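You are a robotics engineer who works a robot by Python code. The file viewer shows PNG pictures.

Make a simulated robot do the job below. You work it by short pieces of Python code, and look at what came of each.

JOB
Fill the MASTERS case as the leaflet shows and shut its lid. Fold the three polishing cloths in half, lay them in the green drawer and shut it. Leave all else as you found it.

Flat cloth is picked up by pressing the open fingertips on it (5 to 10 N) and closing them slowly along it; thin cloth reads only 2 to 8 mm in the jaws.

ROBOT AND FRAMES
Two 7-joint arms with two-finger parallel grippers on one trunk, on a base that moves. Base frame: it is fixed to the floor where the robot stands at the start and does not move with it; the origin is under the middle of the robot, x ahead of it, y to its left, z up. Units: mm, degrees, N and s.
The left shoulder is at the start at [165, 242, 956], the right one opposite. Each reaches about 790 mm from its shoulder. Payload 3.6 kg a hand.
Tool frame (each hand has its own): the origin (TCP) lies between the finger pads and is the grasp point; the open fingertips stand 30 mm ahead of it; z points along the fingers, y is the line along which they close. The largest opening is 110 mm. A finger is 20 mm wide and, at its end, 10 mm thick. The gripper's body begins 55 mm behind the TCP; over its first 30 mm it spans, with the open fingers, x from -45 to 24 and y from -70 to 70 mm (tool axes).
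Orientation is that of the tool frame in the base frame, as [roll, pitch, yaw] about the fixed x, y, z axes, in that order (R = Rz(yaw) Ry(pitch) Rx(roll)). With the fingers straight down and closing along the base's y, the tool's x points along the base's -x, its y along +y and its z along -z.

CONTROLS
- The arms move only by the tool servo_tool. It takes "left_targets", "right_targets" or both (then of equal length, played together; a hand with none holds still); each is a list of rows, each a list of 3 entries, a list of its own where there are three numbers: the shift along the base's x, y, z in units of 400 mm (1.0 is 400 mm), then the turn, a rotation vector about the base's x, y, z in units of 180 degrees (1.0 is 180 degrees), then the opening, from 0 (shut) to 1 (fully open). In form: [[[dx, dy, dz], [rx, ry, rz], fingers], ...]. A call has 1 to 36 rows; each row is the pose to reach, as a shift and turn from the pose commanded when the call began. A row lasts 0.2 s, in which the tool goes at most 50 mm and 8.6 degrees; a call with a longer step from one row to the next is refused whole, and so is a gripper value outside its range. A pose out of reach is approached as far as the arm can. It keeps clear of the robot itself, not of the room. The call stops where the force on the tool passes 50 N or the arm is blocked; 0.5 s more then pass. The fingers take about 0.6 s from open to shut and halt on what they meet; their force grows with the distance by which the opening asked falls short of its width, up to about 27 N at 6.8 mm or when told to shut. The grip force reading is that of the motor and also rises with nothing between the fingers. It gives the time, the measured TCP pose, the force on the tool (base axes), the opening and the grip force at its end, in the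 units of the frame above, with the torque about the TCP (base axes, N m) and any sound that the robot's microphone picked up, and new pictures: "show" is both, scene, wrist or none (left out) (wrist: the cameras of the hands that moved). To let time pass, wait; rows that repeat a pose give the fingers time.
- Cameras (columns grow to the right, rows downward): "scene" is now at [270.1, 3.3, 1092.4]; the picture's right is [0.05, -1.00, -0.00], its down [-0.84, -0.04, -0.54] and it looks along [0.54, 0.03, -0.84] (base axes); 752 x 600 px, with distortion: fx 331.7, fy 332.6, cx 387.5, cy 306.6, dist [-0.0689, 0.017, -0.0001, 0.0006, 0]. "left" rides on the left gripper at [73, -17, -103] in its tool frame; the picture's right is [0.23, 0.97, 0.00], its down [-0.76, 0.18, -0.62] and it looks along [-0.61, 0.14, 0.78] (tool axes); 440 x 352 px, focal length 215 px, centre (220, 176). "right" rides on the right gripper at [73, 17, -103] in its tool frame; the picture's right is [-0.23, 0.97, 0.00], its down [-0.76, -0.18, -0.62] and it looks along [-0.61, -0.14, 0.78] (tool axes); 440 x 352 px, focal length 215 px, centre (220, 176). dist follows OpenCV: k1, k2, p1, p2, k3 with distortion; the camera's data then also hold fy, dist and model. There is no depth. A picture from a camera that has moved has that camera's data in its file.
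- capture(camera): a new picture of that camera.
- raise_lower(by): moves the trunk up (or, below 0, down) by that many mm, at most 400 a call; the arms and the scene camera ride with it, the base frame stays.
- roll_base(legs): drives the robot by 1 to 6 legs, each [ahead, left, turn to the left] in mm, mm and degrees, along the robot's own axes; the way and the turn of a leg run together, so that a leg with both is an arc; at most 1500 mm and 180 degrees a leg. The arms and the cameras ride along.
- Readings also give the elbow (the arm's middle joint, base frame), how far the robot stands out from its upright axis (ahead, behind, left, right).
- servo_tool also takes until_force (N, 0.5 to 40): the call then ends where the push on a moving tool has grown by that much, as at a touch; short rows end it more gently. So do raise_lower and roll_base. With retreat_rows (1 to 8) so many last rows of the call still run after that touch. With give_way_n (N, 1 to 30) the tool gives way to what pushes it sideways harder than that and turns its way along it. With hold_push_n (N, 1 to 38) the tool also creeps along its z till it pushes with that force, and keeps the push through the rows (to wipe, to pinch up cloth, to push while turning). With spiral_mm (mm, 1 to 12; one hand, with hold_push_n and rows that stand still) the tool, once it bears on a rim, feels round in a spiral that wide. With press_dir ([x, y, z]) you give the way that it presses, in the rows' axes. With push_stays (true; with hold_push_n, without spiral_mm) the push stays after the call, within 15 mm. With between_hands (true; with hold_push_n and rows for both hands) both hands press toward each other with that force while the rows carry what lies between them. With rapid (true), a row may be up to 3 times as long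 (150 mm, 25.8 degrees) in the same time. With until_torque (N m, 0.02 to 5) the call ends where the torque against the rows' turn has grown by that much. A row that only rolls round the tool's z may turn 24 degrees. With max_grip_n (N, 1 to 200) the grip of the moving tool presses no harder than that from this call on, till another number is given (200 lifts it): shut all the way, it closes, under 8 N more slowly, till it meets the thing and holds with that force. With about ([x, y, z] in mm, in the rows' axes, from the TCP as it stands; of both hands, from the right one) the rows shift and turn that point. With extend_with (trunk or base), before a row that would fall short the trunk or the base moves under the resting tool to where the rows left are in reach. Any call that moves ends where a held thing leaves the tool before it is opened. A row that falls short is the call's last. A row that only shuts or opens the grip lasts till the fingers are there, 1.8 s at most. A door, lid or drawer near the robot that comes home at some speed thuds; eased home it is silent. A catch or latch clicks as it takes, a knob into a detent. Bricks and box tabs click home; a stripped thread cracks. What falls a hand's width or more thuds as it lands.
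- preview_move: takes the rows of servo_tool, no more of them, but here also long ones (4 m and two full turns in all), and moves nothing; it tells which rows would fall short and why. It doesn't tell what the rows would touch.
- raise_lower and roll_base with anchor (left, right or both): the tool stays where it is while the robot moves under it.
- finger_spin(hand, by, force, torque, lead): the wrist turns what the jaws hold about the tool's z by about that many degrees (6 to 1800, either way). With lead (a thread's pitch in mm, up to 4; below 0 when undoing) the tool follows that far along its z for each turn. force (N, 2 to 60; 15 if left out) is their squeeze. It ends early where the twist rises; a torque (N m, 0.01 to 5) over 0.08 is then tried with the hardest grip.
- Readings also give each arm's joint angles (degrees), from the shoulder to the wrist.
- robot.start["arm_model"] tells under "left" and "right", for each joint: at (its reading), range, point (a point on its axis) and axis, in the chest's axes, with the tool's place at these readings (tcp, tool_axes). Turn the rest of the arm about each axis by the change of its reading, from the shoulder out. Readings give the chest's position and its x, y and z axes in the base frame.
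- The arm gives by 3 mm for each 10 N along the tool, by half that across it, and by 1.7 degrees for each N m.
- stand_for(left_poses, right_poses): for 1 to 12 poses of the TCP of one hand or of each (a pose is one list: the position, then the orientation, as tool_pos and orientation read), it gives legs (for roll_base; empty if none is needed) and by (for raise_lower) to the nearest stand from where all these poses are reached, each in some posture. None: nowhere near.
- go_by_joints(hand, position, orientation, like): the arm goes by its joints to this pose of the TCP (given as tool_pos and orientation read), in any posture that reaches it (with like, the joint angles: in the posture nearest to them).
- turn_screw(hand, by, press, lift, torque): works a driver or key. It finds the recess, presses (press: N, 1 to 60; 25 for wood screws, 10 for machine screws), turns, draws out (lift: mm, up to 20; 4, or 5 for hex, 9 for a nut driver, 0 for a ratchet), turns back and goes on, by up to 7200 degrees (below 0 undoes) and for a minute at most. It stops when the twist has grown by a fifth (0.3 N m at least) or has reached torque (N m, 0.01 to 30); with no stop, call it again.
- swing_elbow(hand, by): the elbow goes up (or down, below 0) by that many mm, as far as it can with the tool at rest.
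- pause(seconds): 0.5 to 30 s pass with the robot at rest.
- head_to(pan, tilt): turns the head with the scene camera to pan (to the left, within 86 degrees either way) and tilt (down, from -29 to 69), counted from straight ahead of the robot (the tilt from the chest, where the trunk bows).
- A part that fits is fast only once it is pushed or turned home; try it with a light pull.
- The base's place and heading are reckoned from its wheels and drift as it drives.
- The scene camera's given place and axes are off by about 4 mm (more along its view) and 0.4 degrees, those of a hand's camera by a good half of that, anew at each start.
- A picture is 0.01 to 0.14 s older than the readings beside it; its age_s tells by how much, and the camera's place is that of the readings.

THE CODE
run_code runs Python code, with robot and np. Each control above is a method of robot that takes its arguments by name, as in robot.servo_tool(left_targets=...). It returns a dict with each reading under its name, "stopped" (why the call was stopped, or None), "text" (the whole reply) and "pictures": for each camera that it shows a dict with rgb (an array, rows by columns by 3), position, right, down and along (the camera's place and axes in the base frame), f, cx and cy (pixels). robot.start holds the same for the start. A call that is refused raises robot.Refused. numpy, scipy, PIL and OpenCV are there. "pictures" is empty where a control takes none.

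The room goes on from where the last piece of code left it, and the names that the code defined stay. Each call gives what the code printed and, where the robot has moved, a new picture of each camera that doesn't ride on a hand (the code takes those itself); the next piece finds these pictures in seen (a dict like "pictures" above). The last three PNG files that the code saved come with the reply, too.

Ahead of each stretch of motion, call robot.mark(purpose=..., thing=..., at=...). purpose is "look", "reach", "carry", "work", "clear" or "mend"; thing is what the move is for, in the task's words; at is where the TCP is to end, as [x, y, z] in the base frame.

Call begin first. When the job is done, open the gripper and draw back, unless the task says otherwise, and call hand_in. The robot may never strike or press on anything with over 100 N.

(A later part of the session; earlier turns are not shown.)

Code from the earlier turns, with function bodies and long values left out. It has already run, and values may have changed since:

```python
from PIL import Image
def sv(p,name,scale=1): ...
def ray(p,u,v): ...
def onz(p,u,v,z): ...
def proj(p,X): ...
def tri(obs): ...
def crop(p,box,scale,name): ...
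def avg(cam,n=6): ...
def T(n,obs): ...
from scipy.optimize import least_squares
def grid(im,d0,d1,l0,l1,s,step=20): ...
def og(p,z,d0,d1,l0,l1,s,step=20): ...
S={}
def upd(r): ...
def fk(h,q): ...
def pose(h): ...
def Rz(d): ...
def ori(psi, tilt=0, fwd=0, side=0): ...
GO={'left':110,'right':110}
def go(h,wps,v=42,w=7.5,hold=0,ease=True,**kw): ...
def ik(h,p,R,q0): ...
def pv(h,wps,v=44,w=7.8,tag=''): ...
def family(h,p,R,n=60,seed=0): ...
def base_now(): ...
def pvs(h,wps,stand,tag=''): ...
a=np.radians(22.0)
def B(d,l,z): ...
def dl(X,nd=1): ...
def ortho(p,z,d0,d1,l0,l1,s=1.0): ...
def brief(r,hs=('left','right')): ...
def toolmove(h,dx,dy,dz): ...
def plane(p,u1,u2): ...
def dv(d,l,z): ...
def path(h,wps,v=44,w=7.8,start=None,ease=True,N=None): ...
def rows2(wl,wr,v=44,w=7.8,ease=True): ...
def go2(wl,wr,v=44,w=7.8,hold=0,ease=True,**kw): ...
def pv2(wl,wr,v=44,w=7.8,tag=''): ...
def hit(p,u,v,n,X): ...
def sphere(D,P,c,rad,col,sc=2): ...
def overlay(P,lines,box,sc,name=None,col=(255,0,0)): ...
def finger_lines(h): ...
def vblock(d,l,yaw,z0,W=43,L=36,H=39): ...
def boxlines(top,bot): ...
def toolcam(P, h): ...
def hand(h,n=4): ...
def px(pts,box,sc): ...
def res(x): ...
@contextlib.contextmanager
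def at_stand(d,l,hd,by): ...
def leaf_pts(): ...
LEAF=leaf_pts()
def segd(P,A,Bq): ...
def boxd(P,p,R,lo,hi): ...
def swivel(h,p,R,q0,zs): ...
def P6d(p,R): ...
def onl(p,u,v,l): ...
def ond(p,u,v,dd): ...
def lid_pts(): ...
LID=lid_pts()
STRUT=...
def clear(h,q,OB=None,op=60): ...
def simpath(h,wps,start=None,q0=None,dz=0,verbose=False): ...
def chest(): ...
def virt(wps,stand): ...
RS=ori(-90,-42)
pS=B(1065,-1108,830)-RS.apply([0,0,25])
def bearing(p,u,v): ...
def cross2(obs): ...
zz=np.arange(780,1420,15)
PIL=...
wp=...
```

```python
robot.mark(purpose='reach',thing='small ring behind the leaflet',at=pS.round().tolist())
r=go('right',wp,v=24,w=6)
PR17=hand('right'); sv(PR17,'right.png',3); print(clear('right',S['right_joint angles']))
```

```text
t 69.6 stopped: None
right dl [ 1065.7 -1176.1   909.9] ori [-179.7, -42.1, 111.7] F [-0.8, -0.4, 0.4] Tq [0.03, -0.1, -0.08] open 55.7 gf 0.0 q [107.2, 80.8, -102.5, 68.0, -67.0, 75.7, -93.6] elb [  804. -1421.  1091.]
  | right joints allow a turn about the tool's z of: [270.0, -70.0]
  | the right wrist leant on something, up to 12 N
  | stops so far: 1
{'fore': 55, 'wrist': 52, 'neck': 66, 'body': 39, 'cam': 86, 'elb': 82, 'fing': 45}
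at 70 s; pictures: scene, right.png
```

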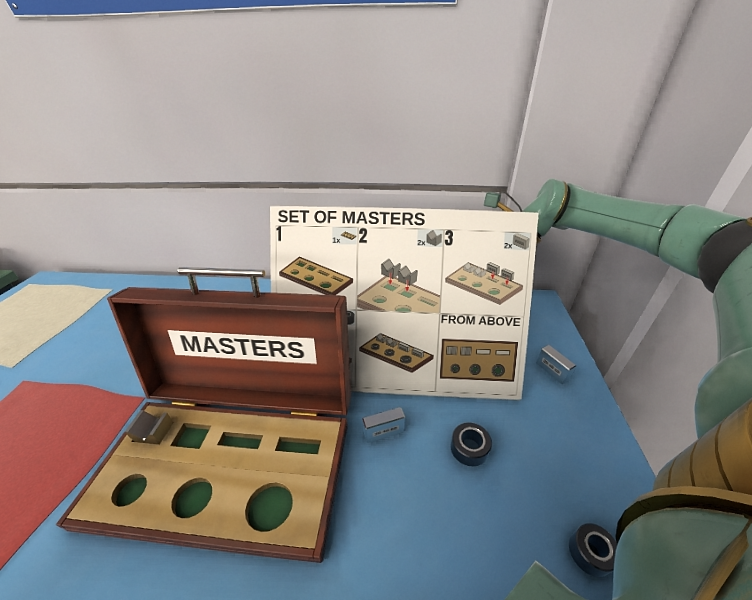

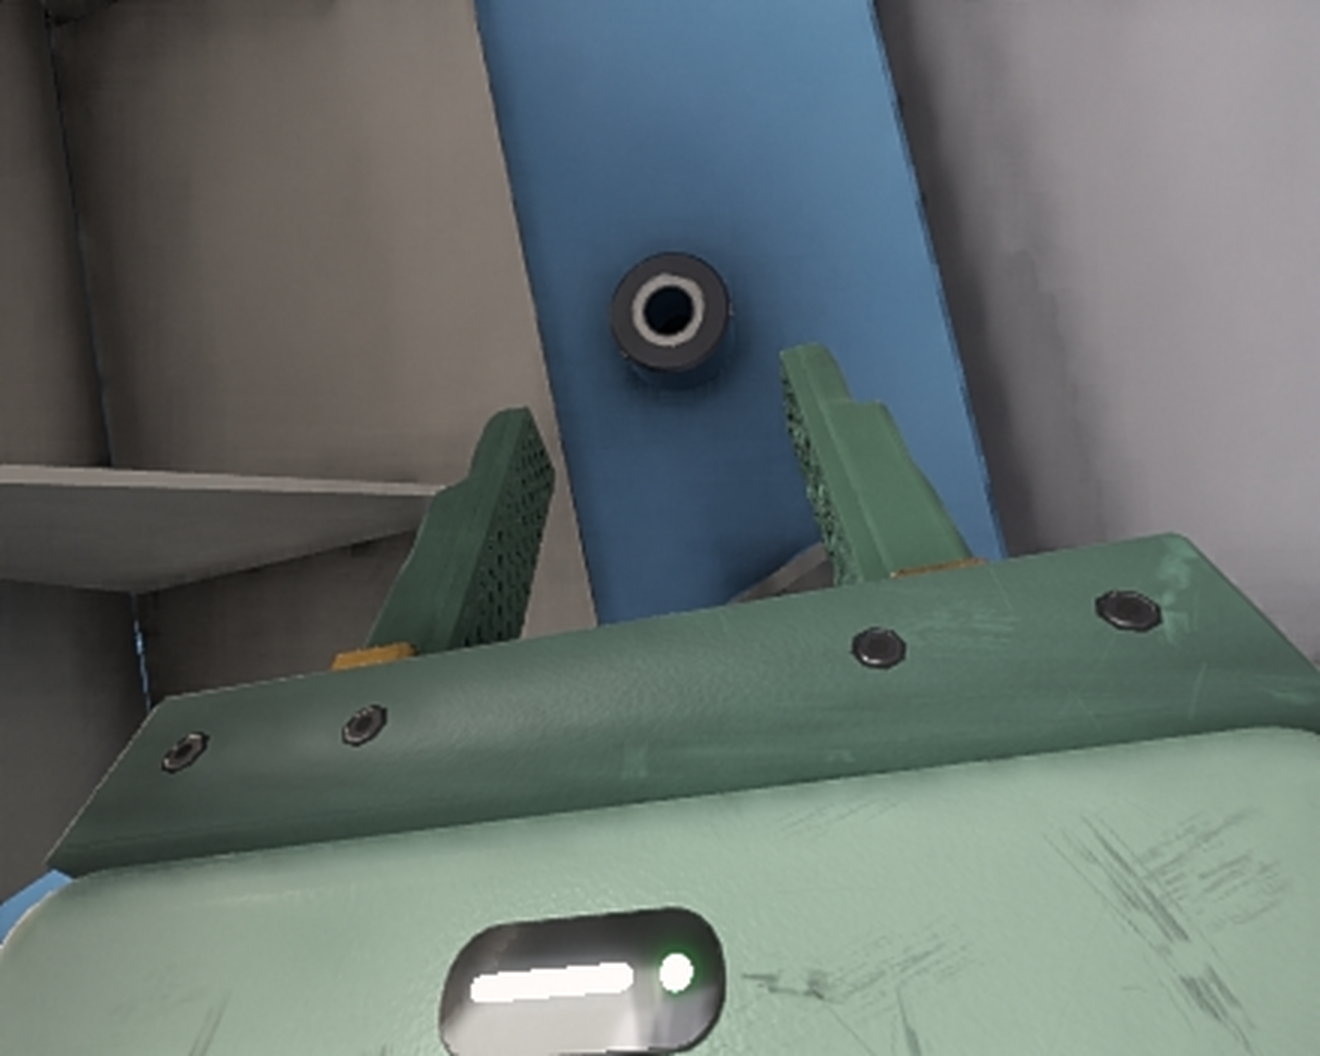

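```python
Image.fromarray(og(PR17,838,1020,1130,-1230,-1070,8,10)).save('o.png')
print(dl(PR17['position']))
```

```text
[ 1082.6 -1190.9  1034.8]
at 70 s; pictures: o.png
```

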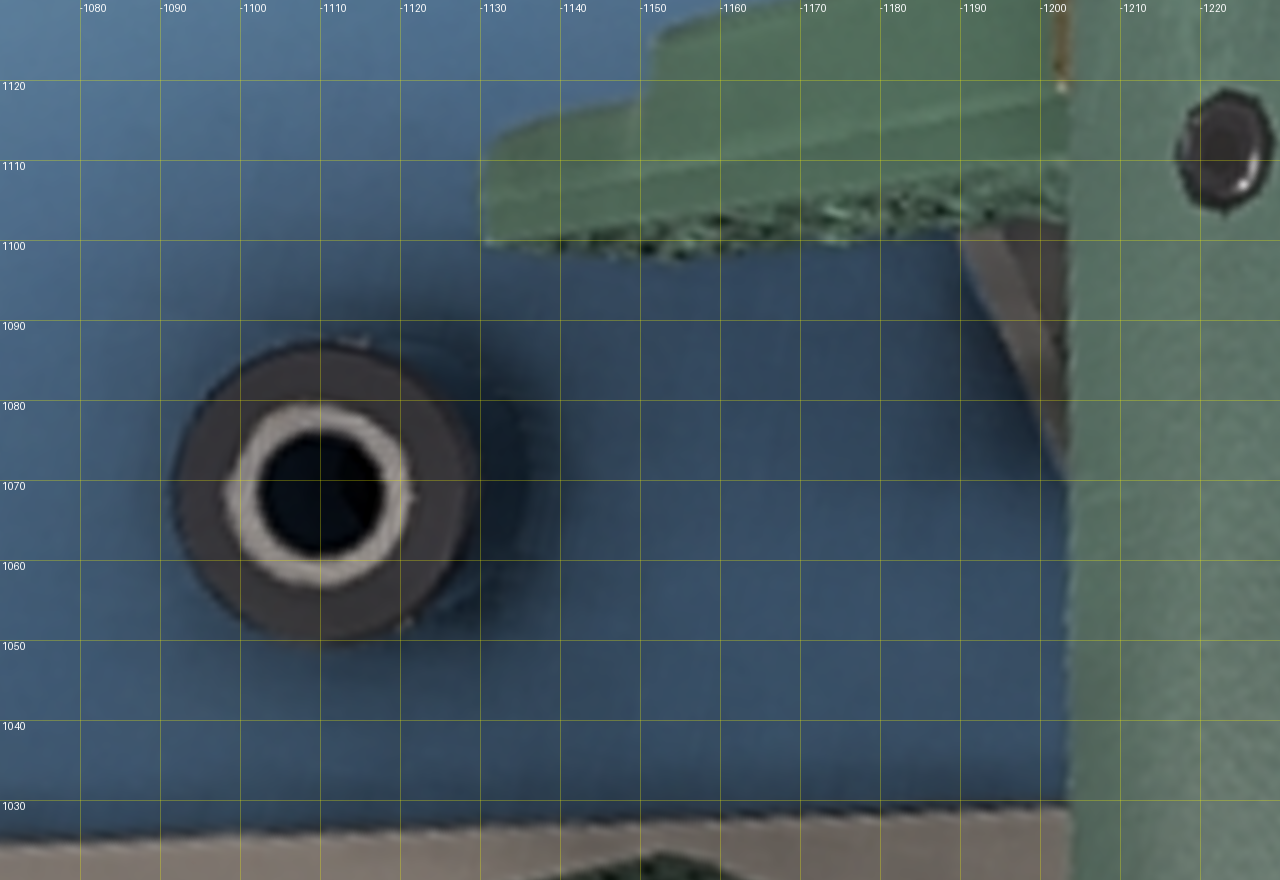

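```python
pS=B(1068.3,-1110.3,829.5)-RS.apply([0,0,24])
r=go('right',[(pS+dv(0,-14,18),RS,56)],v=20)
r=go('right',[(pS,RS,56)],v=5,until_force=6,ease=False)
if r['stopped'] is None:
    r=go('right',[(pS,RS,0)],hold=0)
PR18=hand('right'); sv(PR18,'right.png',3); print(clear('right',S['right_joint angles']))
```

```text
t 70.7 stopped: None
right dl [ 1068.7 -1139.9   865.1] ori [179.9, -42.0, 112.1] F [-0.4, -0.4, 0.3] Tq [0.03, -0.06, -0.05] open 55.7 gf 0.1 q [105.2, 75.0, -109.3, 66.0, -57.4, 65.8, -94.2] elb [  819. -1394.  1084.]
  | right joints allow a turn about the tool's z of: [270.0, -80.0]
  | stops so far: 1
t 72.1 stopped: None
right dl [ 1069.  -1126.5   847.6] ori [179.8, -42.1, 112.1] F [-0.9, -0.5, 0.2] Tq [0.05, -0.1, -0.09] open 55.7 gf 0.0 q [102.0, 72.7, -108.7, 64.8, -54.7, 62.7, -94.5] elb [  825. -1383.  1078.]
  | right joints allow a turn about the tool's z of: [270.0, -80.0]
  | stops so far: 1
t 73.4 stopped: None
right dl [ 1068. -1126.   848.] ori [179.8, -42.2, 112.1] F [1.0, 0.4, 2.5] Tq [0.09, -0.14, -0.14] open 39.1 gf 26.5 q [101.9, 72.9, -108.6, 65.2, -54.8, 62.5, -94.3] elb [  823. -1383.  1078.]
  | right joints allow a turn about the tool's z of: [270.0, -80.0]
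  | stops so far: 1
{'fore': 27, 'wrist': 51, 'neck': 65, 'body': 30, 'cam': 114, 'elb': 83, 'fing': 35}
at 73 s; pictures: scene, right.png
```

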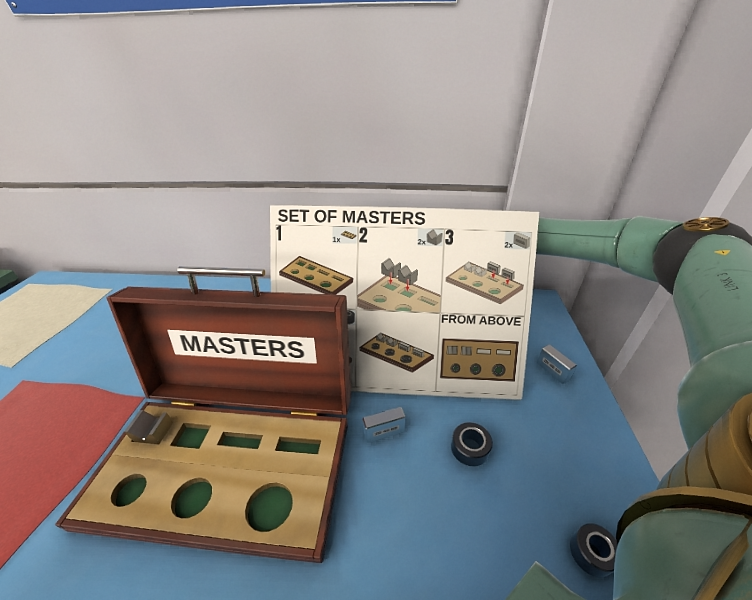

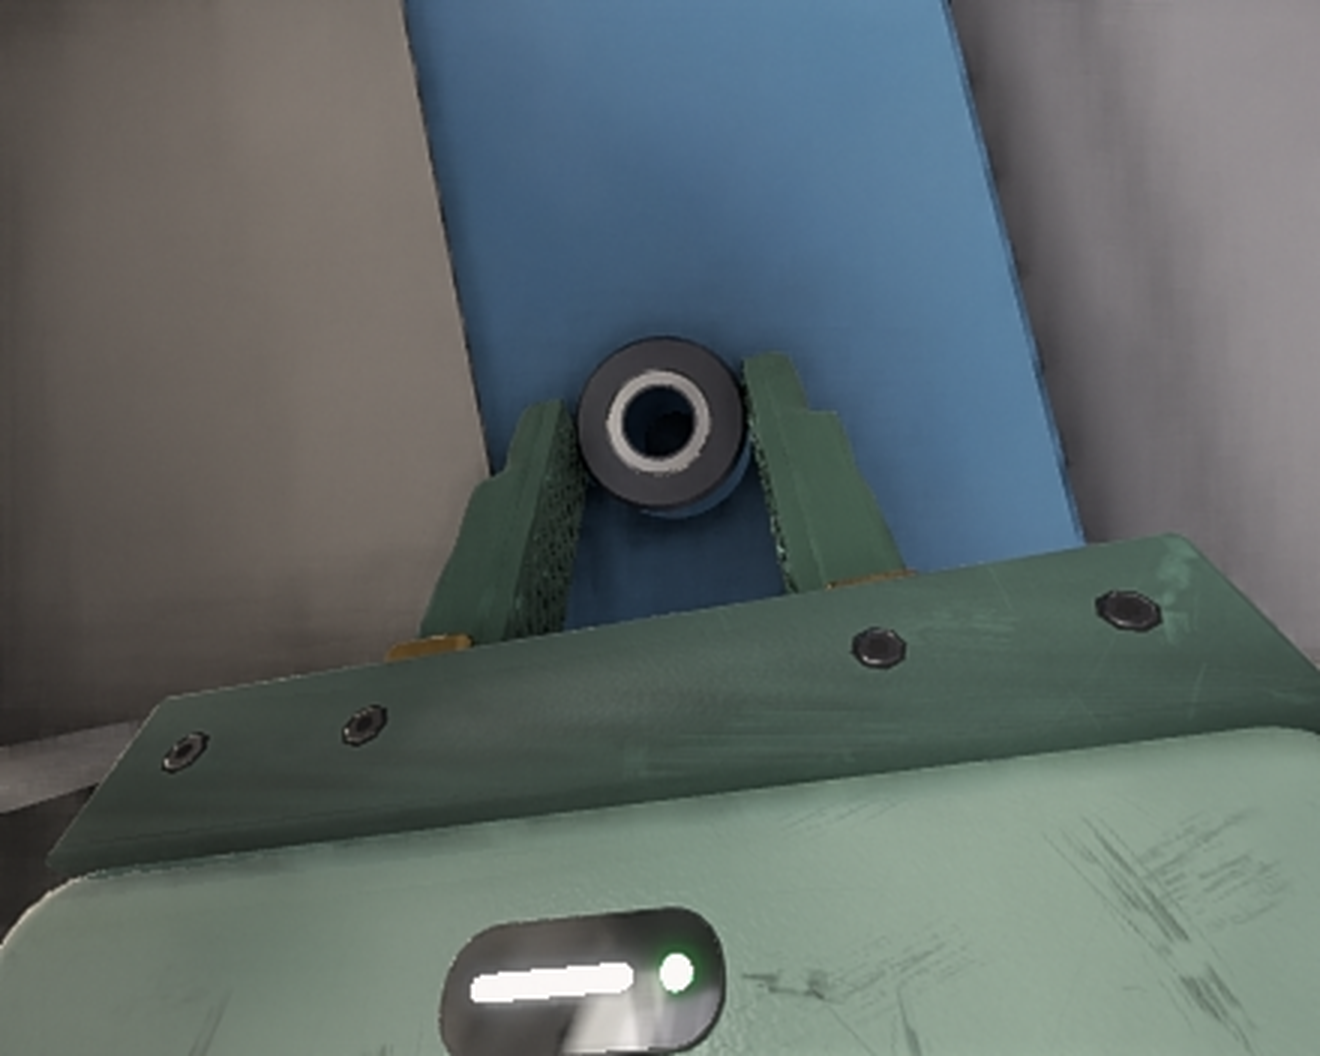

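```python
pD=B(780,-1316,848)
wp=[(pS+dv(0,-45,62),RS,0),(B(1068,-1222,945),ori(-90,-34,3),0),(B(1035,-1292,990),ori(-88,-18,10),0),(B(885,-1322,980),ori(-88,-20,8),0),(B(790,-1316,905),RS,0),(pD+dv(0,0,9),RS,0)]
GO['right']=0
for dz in(-20,40): q=simpath('right',wp,dz=dz)
r_=pv('right',wp)
if 'every row' in r_['text']:
    robot.mark(purpose='carry',thing='small ring',at=pD.round().tolist())
    r=go('right',wp,v=30,w=7)
    p,R=pose('right')
    r=go('right',[(p+dv(0,0,-18),R,0)],v=3,ease=False,until_force=3)
    PR19=hand('right'); sv(PR19,'right.png',3)
```

```text
clearance: 1:36f 2:36b 3:35b 4:33b 5:28b 6:38f 7:33f 8:29c 9:39w 10:56w 11:59f 12:66f 13:69f 14:63f 15:58f
clearance: 1:31f 2:36b 3:35b 4:33b 5:28b 6:38b 7:33c 8:29c 9:39w 10:56w 11:59f 12:66f 13:69f 14:63f 15:58f
 15 rows (every 1): every row is in reach
t 77.8 stopped: None
right dl [  779.6 -1317.1   856.8] ori [-179.6, -41.8, 111.7] F [-0.5, -0.7, -1.5] Tq [-0.02, -0.1, -0.06] open 39.1 gf 26.5 q [126.8, 146.9, -111.7, 126.9, -99.5, 91.7, -94.2] elb [  509. -1545.   986.]
  | right joints allow a turn about the tool's z of: [260.0, -70.0]
  | stops so far: 1
t 79.6 stopped: stopped in row 6 (right hand): the force on the tool changed by as much as was asked; the commanded pose now lies on the row's line, as far along as the tool got
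right dl [  780.  -1317.    843.4] ori [-179.7, -41.6, 111.8] F [-0.9, -0.4, -1.4] Tq [-0.04, -0.12, -0.08] open 39.1 gf 26.8 q [120.4, 144.3, -114.6, 125.9, -93.9, 81.7, -93.9] elb [  514. -1554.  1014.]
  | right joints allow a turn about the tool's z of: [260.0, -70.0]
  | stops so far: 1
  | stopped in row 6 (right hand): the force on the tool changed by as much as was asked; the commanded pose now lies on the row's line, as far along as the tool got
at 80 s; pictures: scene, right.png
```

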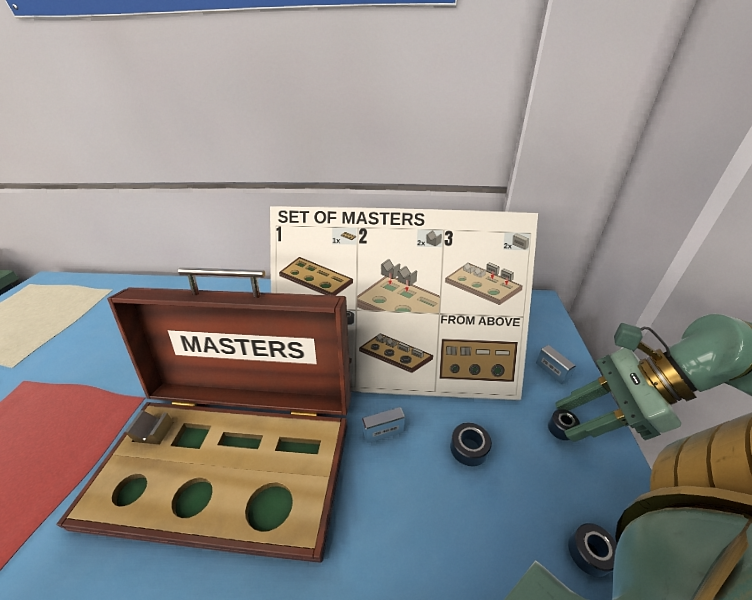

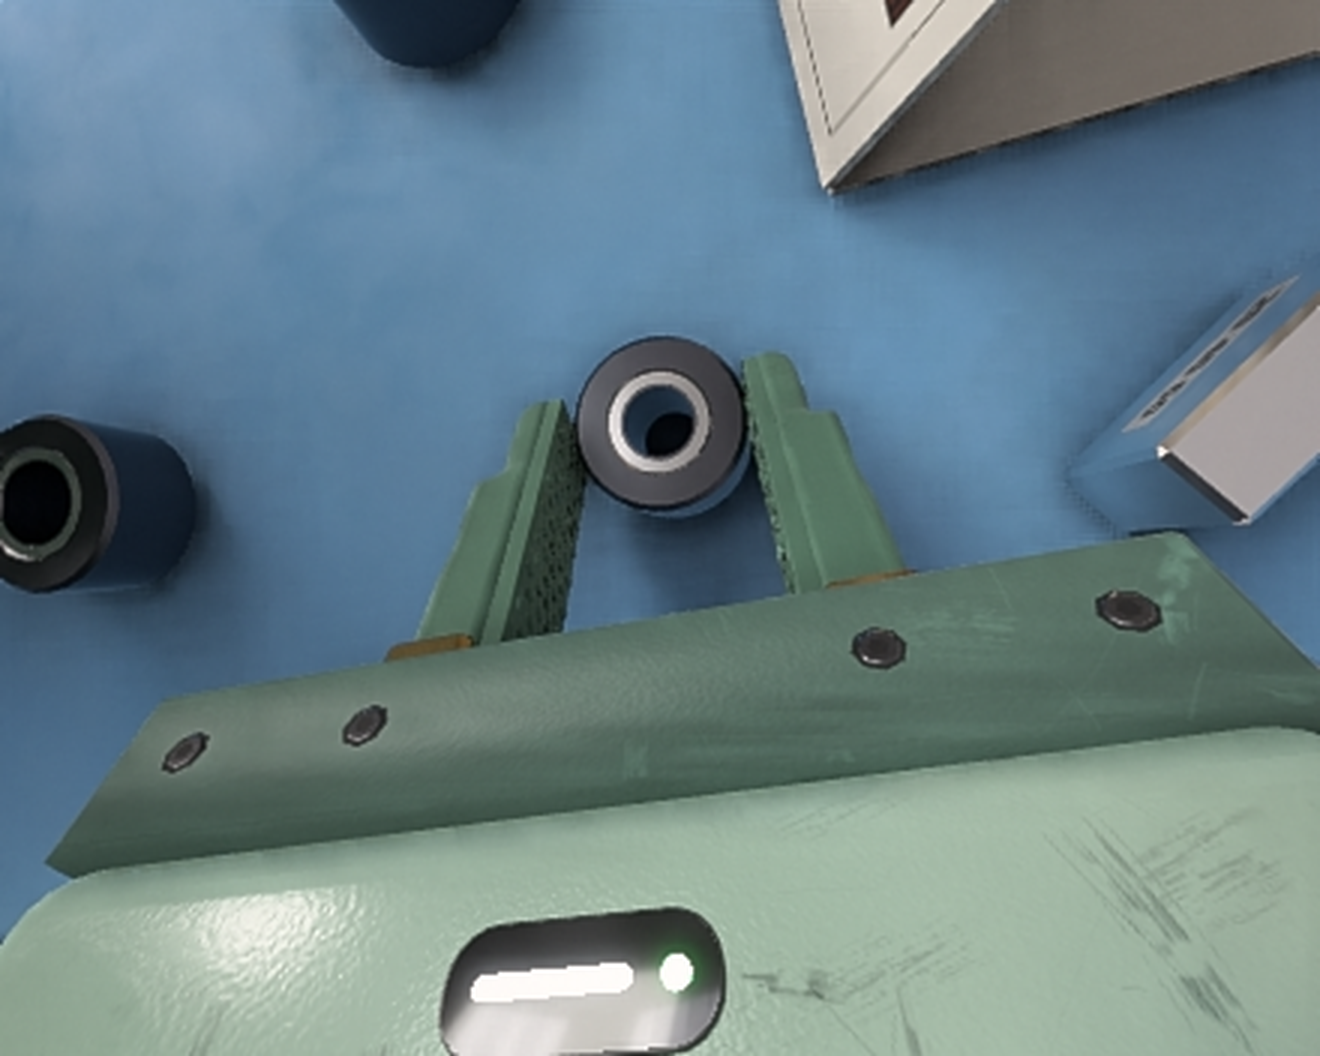

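```python
RV=ori(-67,-20); pV=B(1090,-1218,829)-RV.apply([0,0,28]); print(dl(pV))
p,R=pose('right'); GO['right']=41
wp=[(p,R,56),(p+dv(3,-8,45),R,56),(B(885,-1322,975),ori(-88,-20,8),56),(B(1035,-1292,985),ori(-85,-18,10),56),(pV+dv(0,-8,55),RV,56)]
for dz in(-20,40): q=simpath('right',wp+[(pV,RV,56)],dz=dz)
r_=pv('right',wp+[(pV,RV,56)])
if 'every row' in r_['text']:
    robot.mark(purpose='reach',thing='V-block behind the leaflet',at=pV.round().tolist())
    rows=path('right',wp,v=30,w=7)
    rows=[[[0,0,0],[0,0,0],56/110]]+rows
    r=upd(robot.servo_tool(right_targets=rows)); GO['right']=56; brief(r,('right',))
    PR20=hand('right'); sv(PR20,'right.png',3); print(clear('right',S['right_joint angles']))
    Image.fromarray(og(PR20,843,1040,1140,-1280,-1160,8,10)).save('o.png')
```

```text
[ 1093.7 -1226.8   855.3]
clearance: 1:46f 2:55f 3:62f 4:59f 5:56f 6:50w 7:33c 8:19c 9:33c 10:44f 11:14b 12:0b 13:-2w 14:-1w
clearance: 1:46f 2:55f 3:62f 4:59f 5:56f 6:50w 7:33c 8:19c 9:33c 10:45b 11:14b 12:0b 13:-2w 14:-1w
 14 rows (every 1): every row is in reach
t 84.0 stopped: None
right dl [ 1093.2 -1234.5   909.9] ori [-179.9, -20.1, 135.3] F [-0.6, -0.3, 0.7] Tq [0.02, -0.08, -0.02] open 56.2 gf 0.0 q [94.6, 66.9, -73.1, 42.0, -117.6, 116.5, -133.4] elb [  835. -1354.  1078.]
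  | right joints allow a turn about the tool's z of: [310.0, -40.0]
  | stops so far: 1
{'fore': 18, 'wrist': 0, 'neck': 14, 'body': 0, 'cam': 74, 'elb': 96, 'fing': 30}
at 84 s; pictures: scene, right.png, o.png
```

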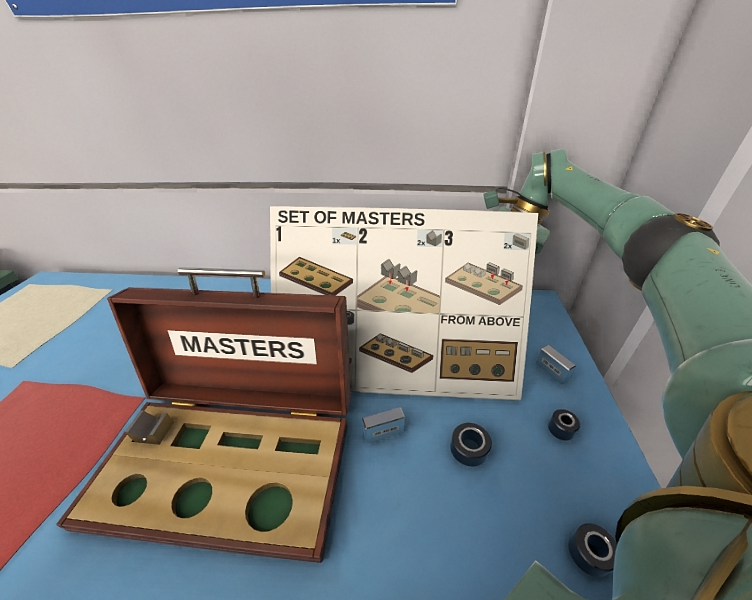

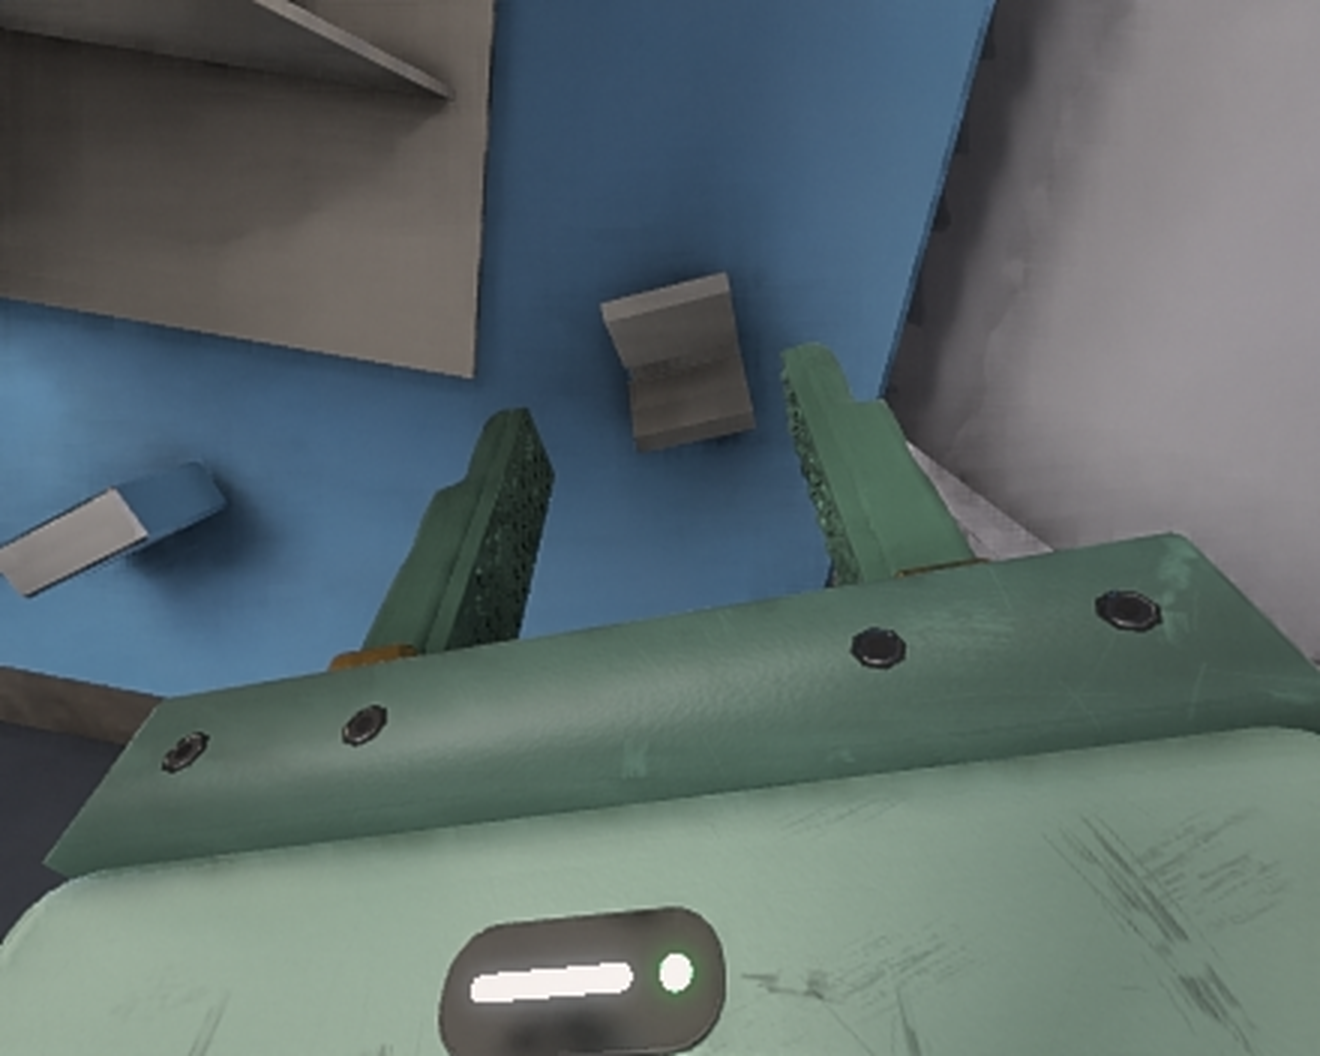

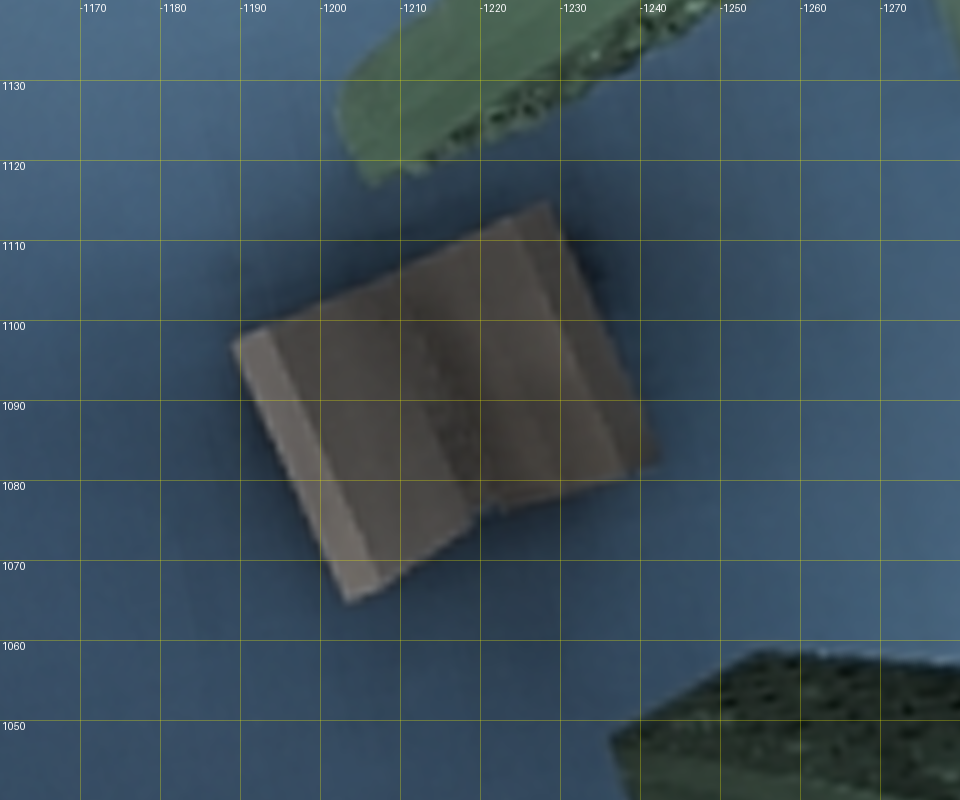

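```python
RV=ori(-66,-20); pV=B(1093.2,-1223.1,858.5)
r=go('right',[(pV+dv(0,0,12),RV,50),(pV,RV,48)],v=16)
if r['stopped'] is None:
    r=go('right',[(pV,RV,0)])
PR21=hand('right'); sv(PR21,'right.png',3)
```

```text
t 85.5 stopped: None
right dl [ 1093.5 -1222.8   858.7] ori [-179.9, -20.1, 135.8] F [-0.1, -0.2, 0.8] Tq [0.02, -0.03, -0.01] open 49.2 gf 0.1 q [86.9, 64.4, -70.7, 40.3, -112.5, 108.5, -131.4] elb [  836. -1343.  1056.]
  | right joints allow a turn about the tool's z of: [310.0, -40.0]
  | stops so far: 1
t 87.0 stopped: None
right dl [ 1093.1 -1223.3   858.6] ori [179.8, -19.9, 135.9] F [0.9, -0.4, 0.4] Tq [0.03, -0.13, -0.05] open 35.7 gf 26.2 q [86.7, 64.8, -70.6, 41.1, -112.4, 108.1, -130.9] elb [  837. -1346.  1056.]
  | right joints allow a turn about the tool's z of: [310.0, -40.0]
  | stops so far: 1
at 87 s; pictures: scene, right.png
```

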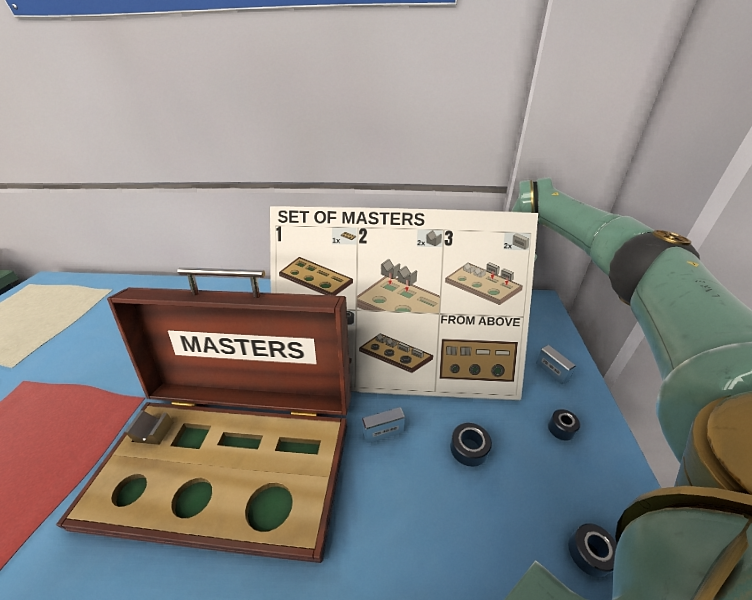

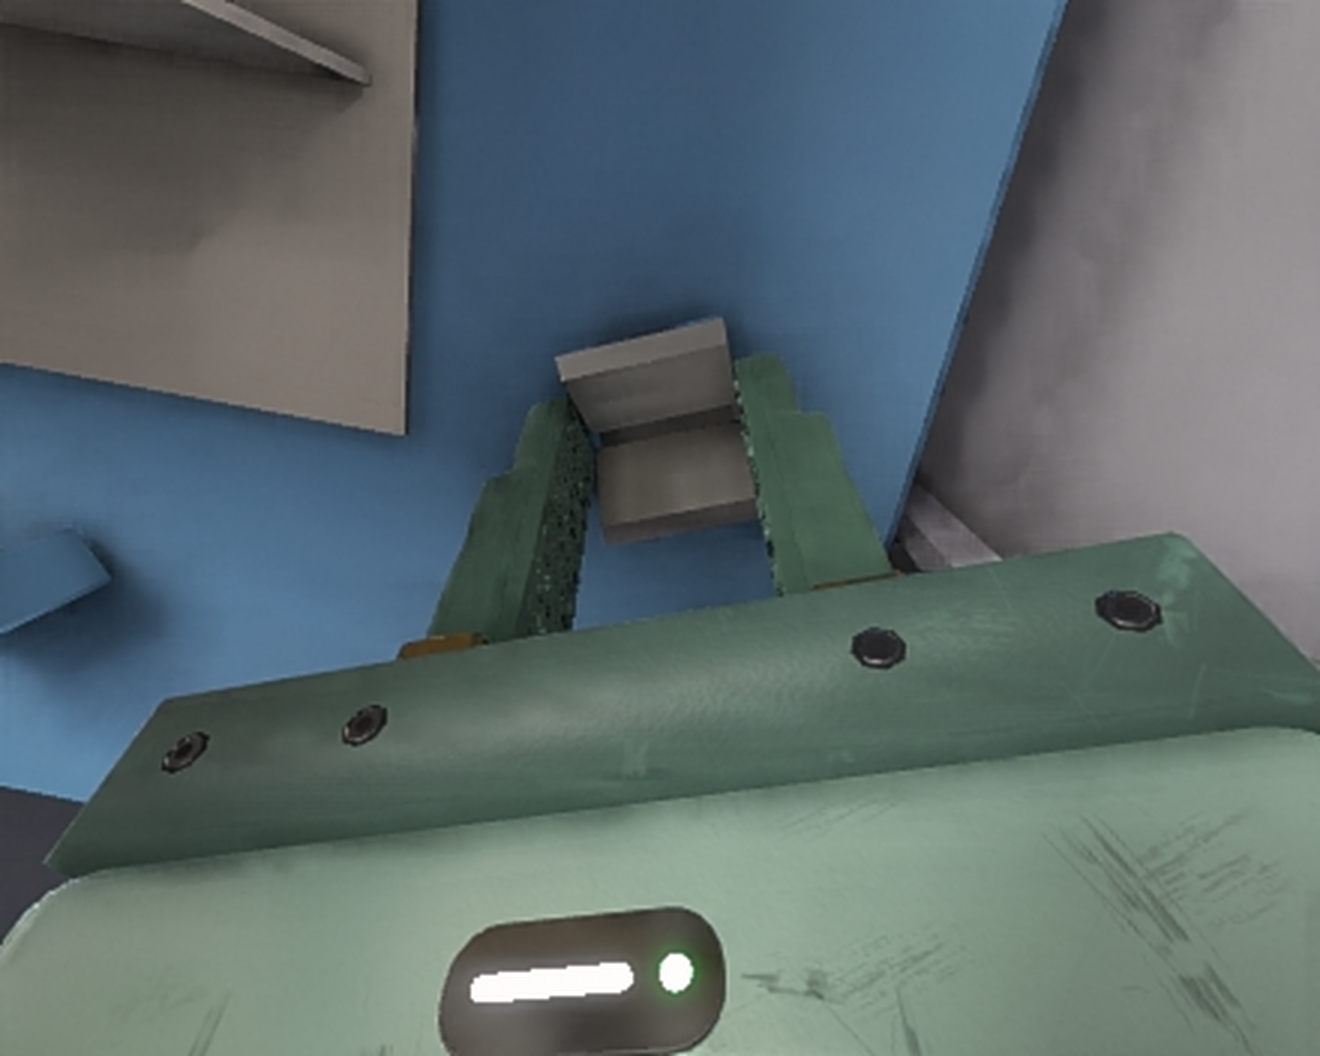

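```python
o20=proj(PR20,[B(1097.3,-1189,843),B(1114.8,-1228.4,843),B(1082,-1243,843),B(1064.3,-1203.3,843)])
o21=np.array([(723,317),(758,518),(607,544),(554,358)])/3
def res(x):
    t,b=vblock(x[0],x[1],x[2],x[3]-33.5,x[4],x[5],33.5); t=[t[0],t[3],t[2],t[1]]
    return np.r_[(proj(PR20,t)-o20).ravel(),(proj(PR21,t)-o21)[[0,2,3]].ravel()]
s=least_squares(res,[1090,-1216,24,845,42.5,35]); print(s.x.round(1),np.abs(s.fun).max().round(2))
p,R=pose('right'); GO['right']=0
wp=[(p+dv(-12,-4,55),R,0),(B(1035,-1297,985),ori(-85,-18,10),0),(B(885,-1325,975),ori(-88,-20,8),0),(B(810,-1345,955),ori(-80,-20),0)]
for dz in(-20,40): q=simpath('right',wp,dz=dz)
r_=pv('right',wp)
stand=(180,-915,25,130)
with at_stand(*stand): print(dl(fk('right',q)[0]))
```

```text
[ 1089.8 -1216.3    24.3   839.9    43.8    36.4] 0.67
clearance: 1:0b 2:2b 3:26b 4:43b 5:33f 6:23c 7:31c 8:46w 9:58w 10:68w 11:74w
clearance: 1:0b 2:2b 3:26b 4:43b 5:33f 6:23c 7:31c 8:46w 9:58w 10:68w 11:74w
 11 rows (every 1): every row is in reach
[  606.9 -1260.8   950.8]
at 87 s; pictures: scene
```

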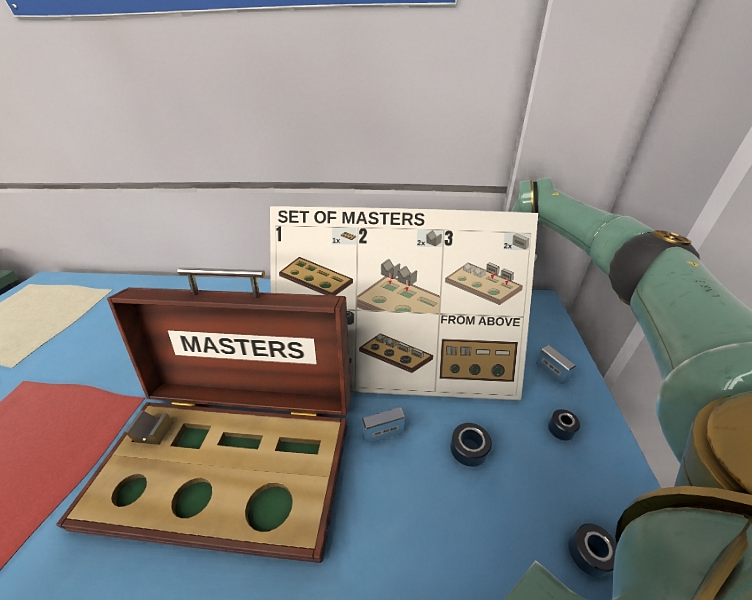

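```python
robot.mark(purpose='carry',thing='V-block',at=B(702,-755,872).round().tolist())
r=go('right',wp,v=30,w=7)
def drive_to(d,l,h,**kw):
    b=dl(base_now()[0]); hd=base_now()[1]-np.degrees(a); m=np.radians((hd+h)/2); D=np.array([d-b[0],l-b[1]])
    leg=[float(D[0]*np.cos(m)+D[1]*np.sin(m)),float(-D[0]*np.sin(m)+D[1]*np.cos(m)),float(h-hd)]; print('leg',np.round(leg))
    r=upd(robot.roll_base(legs=[leg],**kw)); brief(r); print('base',dl(base_now()[0]),base_now()[1]-np.degrees(a)); return r
if r['stopped'] is None and S['right_opening']>30:
    r=drive_to(180,-915,25)
    P14=avg('scene',3); PR22=hand('right'); sv(PR22,'right.png',3)
    Image.fromarray(og(P14,826,550,790,-1010,-630,3)).save('o.png')
```

```text
t 90.3 stopped: None
right dl [  809.6 -1344.9   955.2] ori [-179.9, -19.9, 122.0] F [-0.8, 0.2, -2.7] Tq [-0.06, -0.11, -0.02] open 35.7 gf 27.1 q [96.6, 132.0, -79.0, 126.1, -95.5, 99.3, -93.7] elb [  576. -1562.  1122.]
  | right joints allow a turn about the tool's z of: [270.0, -70.0]
  | stops so far: 1
leg [ 29. 257. -18.]
t 92.5 stopped: None
left dl [ 420.9 -483.1  921.3] ori [-179.8, 0.1, -102.4] F [0.0, -0.2, -0.1] Tq [0.03, 0.02, 0.0] open 69.5 gf 0.2 q [78.3, 67.2, -56.7, 130.8, -138.1, 129.7, -135.6] elb [ 174. -344. 1046.]
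right dl [  602.2 -1263.2   955.4] ori [-179.9, -19.9, 103.9] F [-0.7, -0.2, -2.8] Tq [-0.01, -0.09, -0.03] open 35.7 gf 27.1 q [96.6, 131.9, -78.9, 126.0, -95.5, 99.3, -93.7] elb [  312. -1397.  1122.]
  | stops so far: 1
base [ 176.5 -917.3    0. ] 25.0
at 92 s; pictures: scene, right.png, o.png
```

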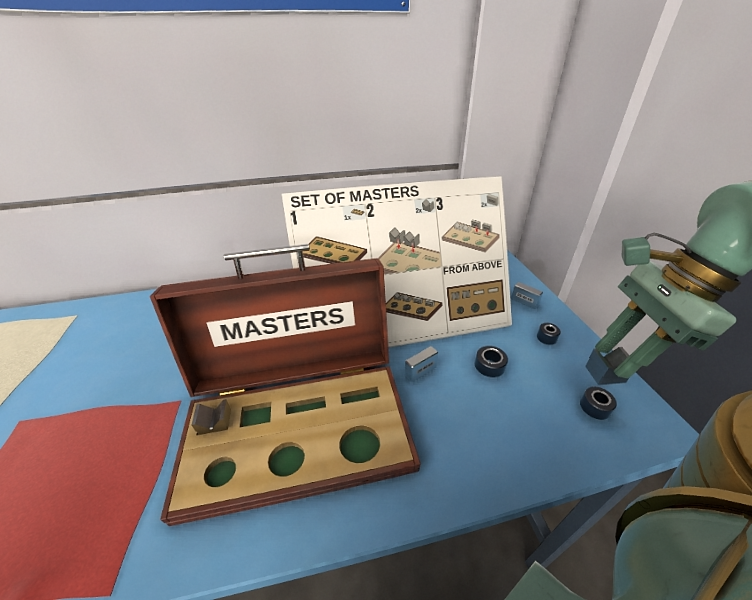

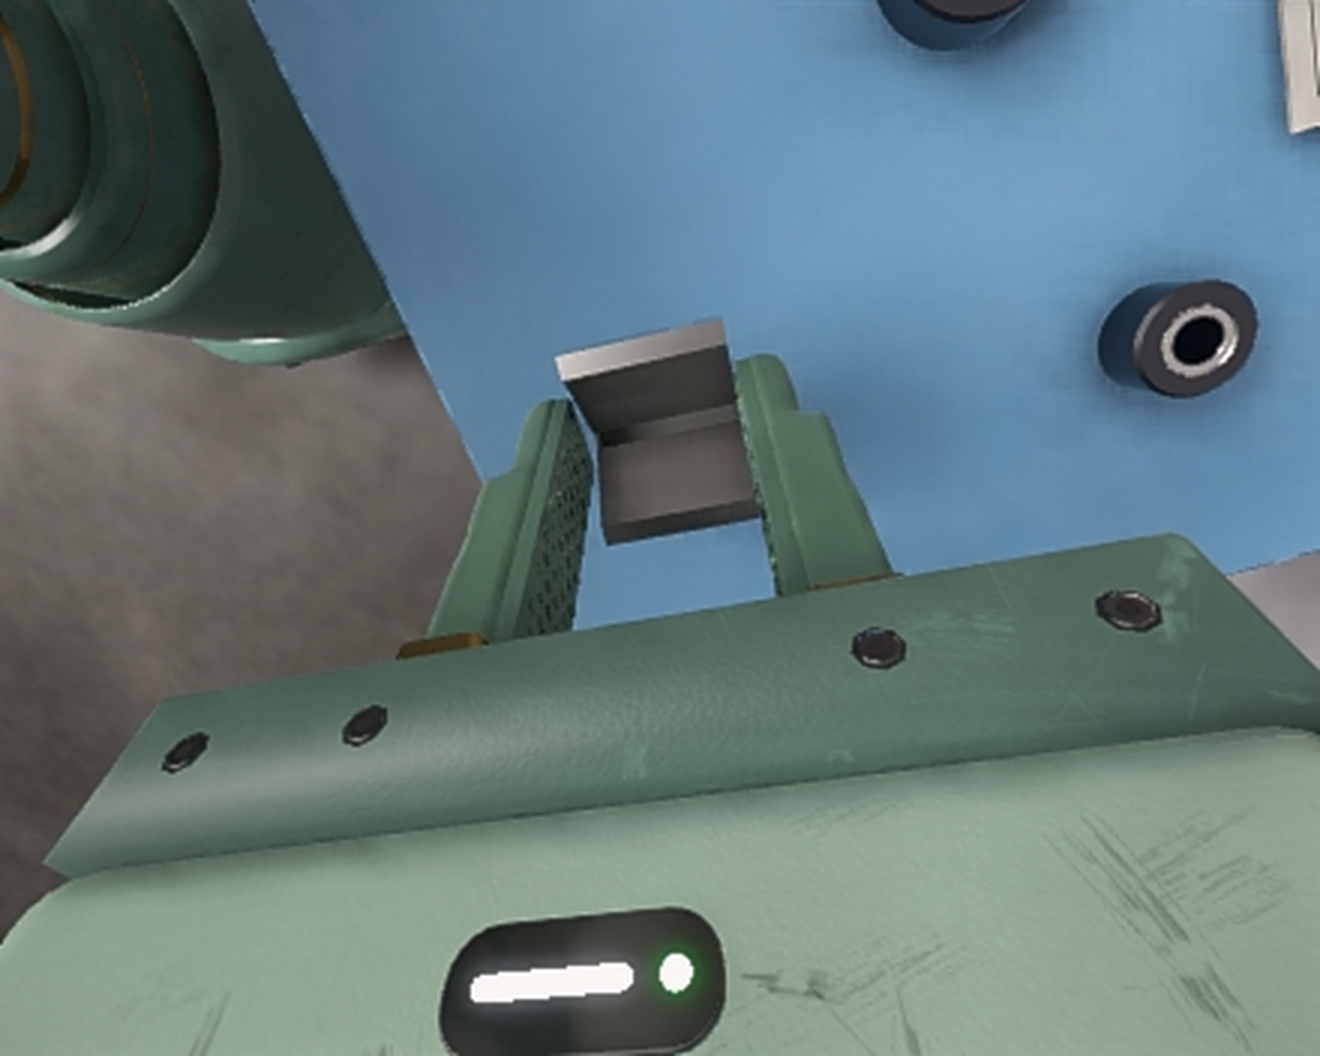

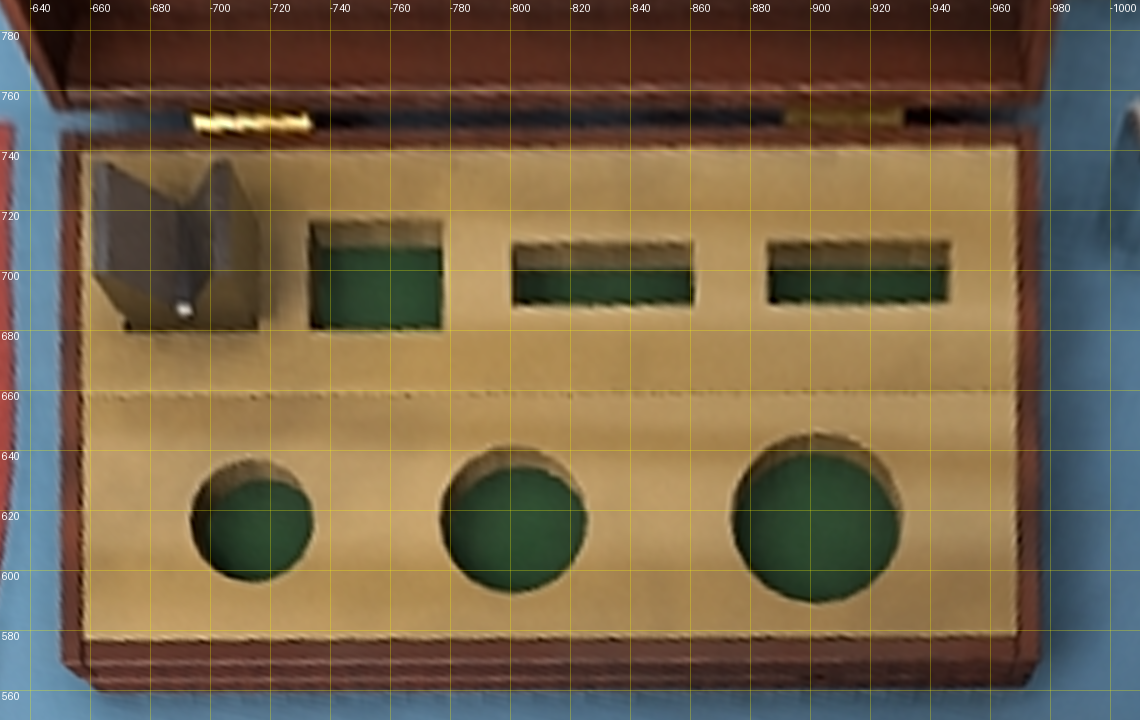

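```python
def safe(h,wp,mn=12,extra=[]):
    import io,contextlib,re
    buf=io.StringIO()
    with contextlib.redirect_stdout(buf):
        for dz in(-20,40): simpath(h,wp+extra,dz=dz)
    t=buf.getvalue(); print(t,end=''); c=min(int(x) for x in re.findall(r'\d+:(-?\d+)',t))
    r_=pv(h,wp+extra); ok='every row' in r_['text'] and c>=mn; print('safe' if ok else 'NOT SAFE',c); return ok
Rp=ori(-89.3,-20)
wp=[(B(675,-1050,935),ori(-85,-12),0),(B(680,-880,925),Rp,0),(B(703,-757.7,903),Rp,0)]
if safe('right',wp,extra=[(B(703,-757.7,866),Rp,0)]):
    r=go('right',wp)
    PR23=hand('right'); sv(PR23,'right.png',3)
    Image.fromarray(og(PR23,830,640,780,-880,-650,6,10)).save('o.png')
```

```text
clearance: 1:223b 2:203b 3:178c 4:139c 5:101b 6:59b 7:37b 8:34b 9:33b 10:38b 11:30b 12:22b 13:22b 14:30b
clearance: 1:223b 2:203b 3:178c 4:139c 5:101b 6:59b 7:37b 8:34b 9:33b 10:38b 11:30b 12:22b 13:22b! 14:31b!
 14 rows (every 1): every row is in reach
safe 22
t 95.7 stopped: None
right dl [ 702.5 -757.   902.4] ori [-179.9, -19.7, 112.9] F [-0.6, -0.3, -2.8] Tq [0.02, -0.1, -0.02] open 35.7 gf 26.7 q [93.4, 33.0, -78.2, 101.3, -125.6, 93.1, -26.8] elb [  683. -1108.  1048.]
  | right joints allow a turn about the tool's z of: [220.0, -150.0]
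  | stops so far: 1
at 96 s; pictures: scene, right.png, o.png
```

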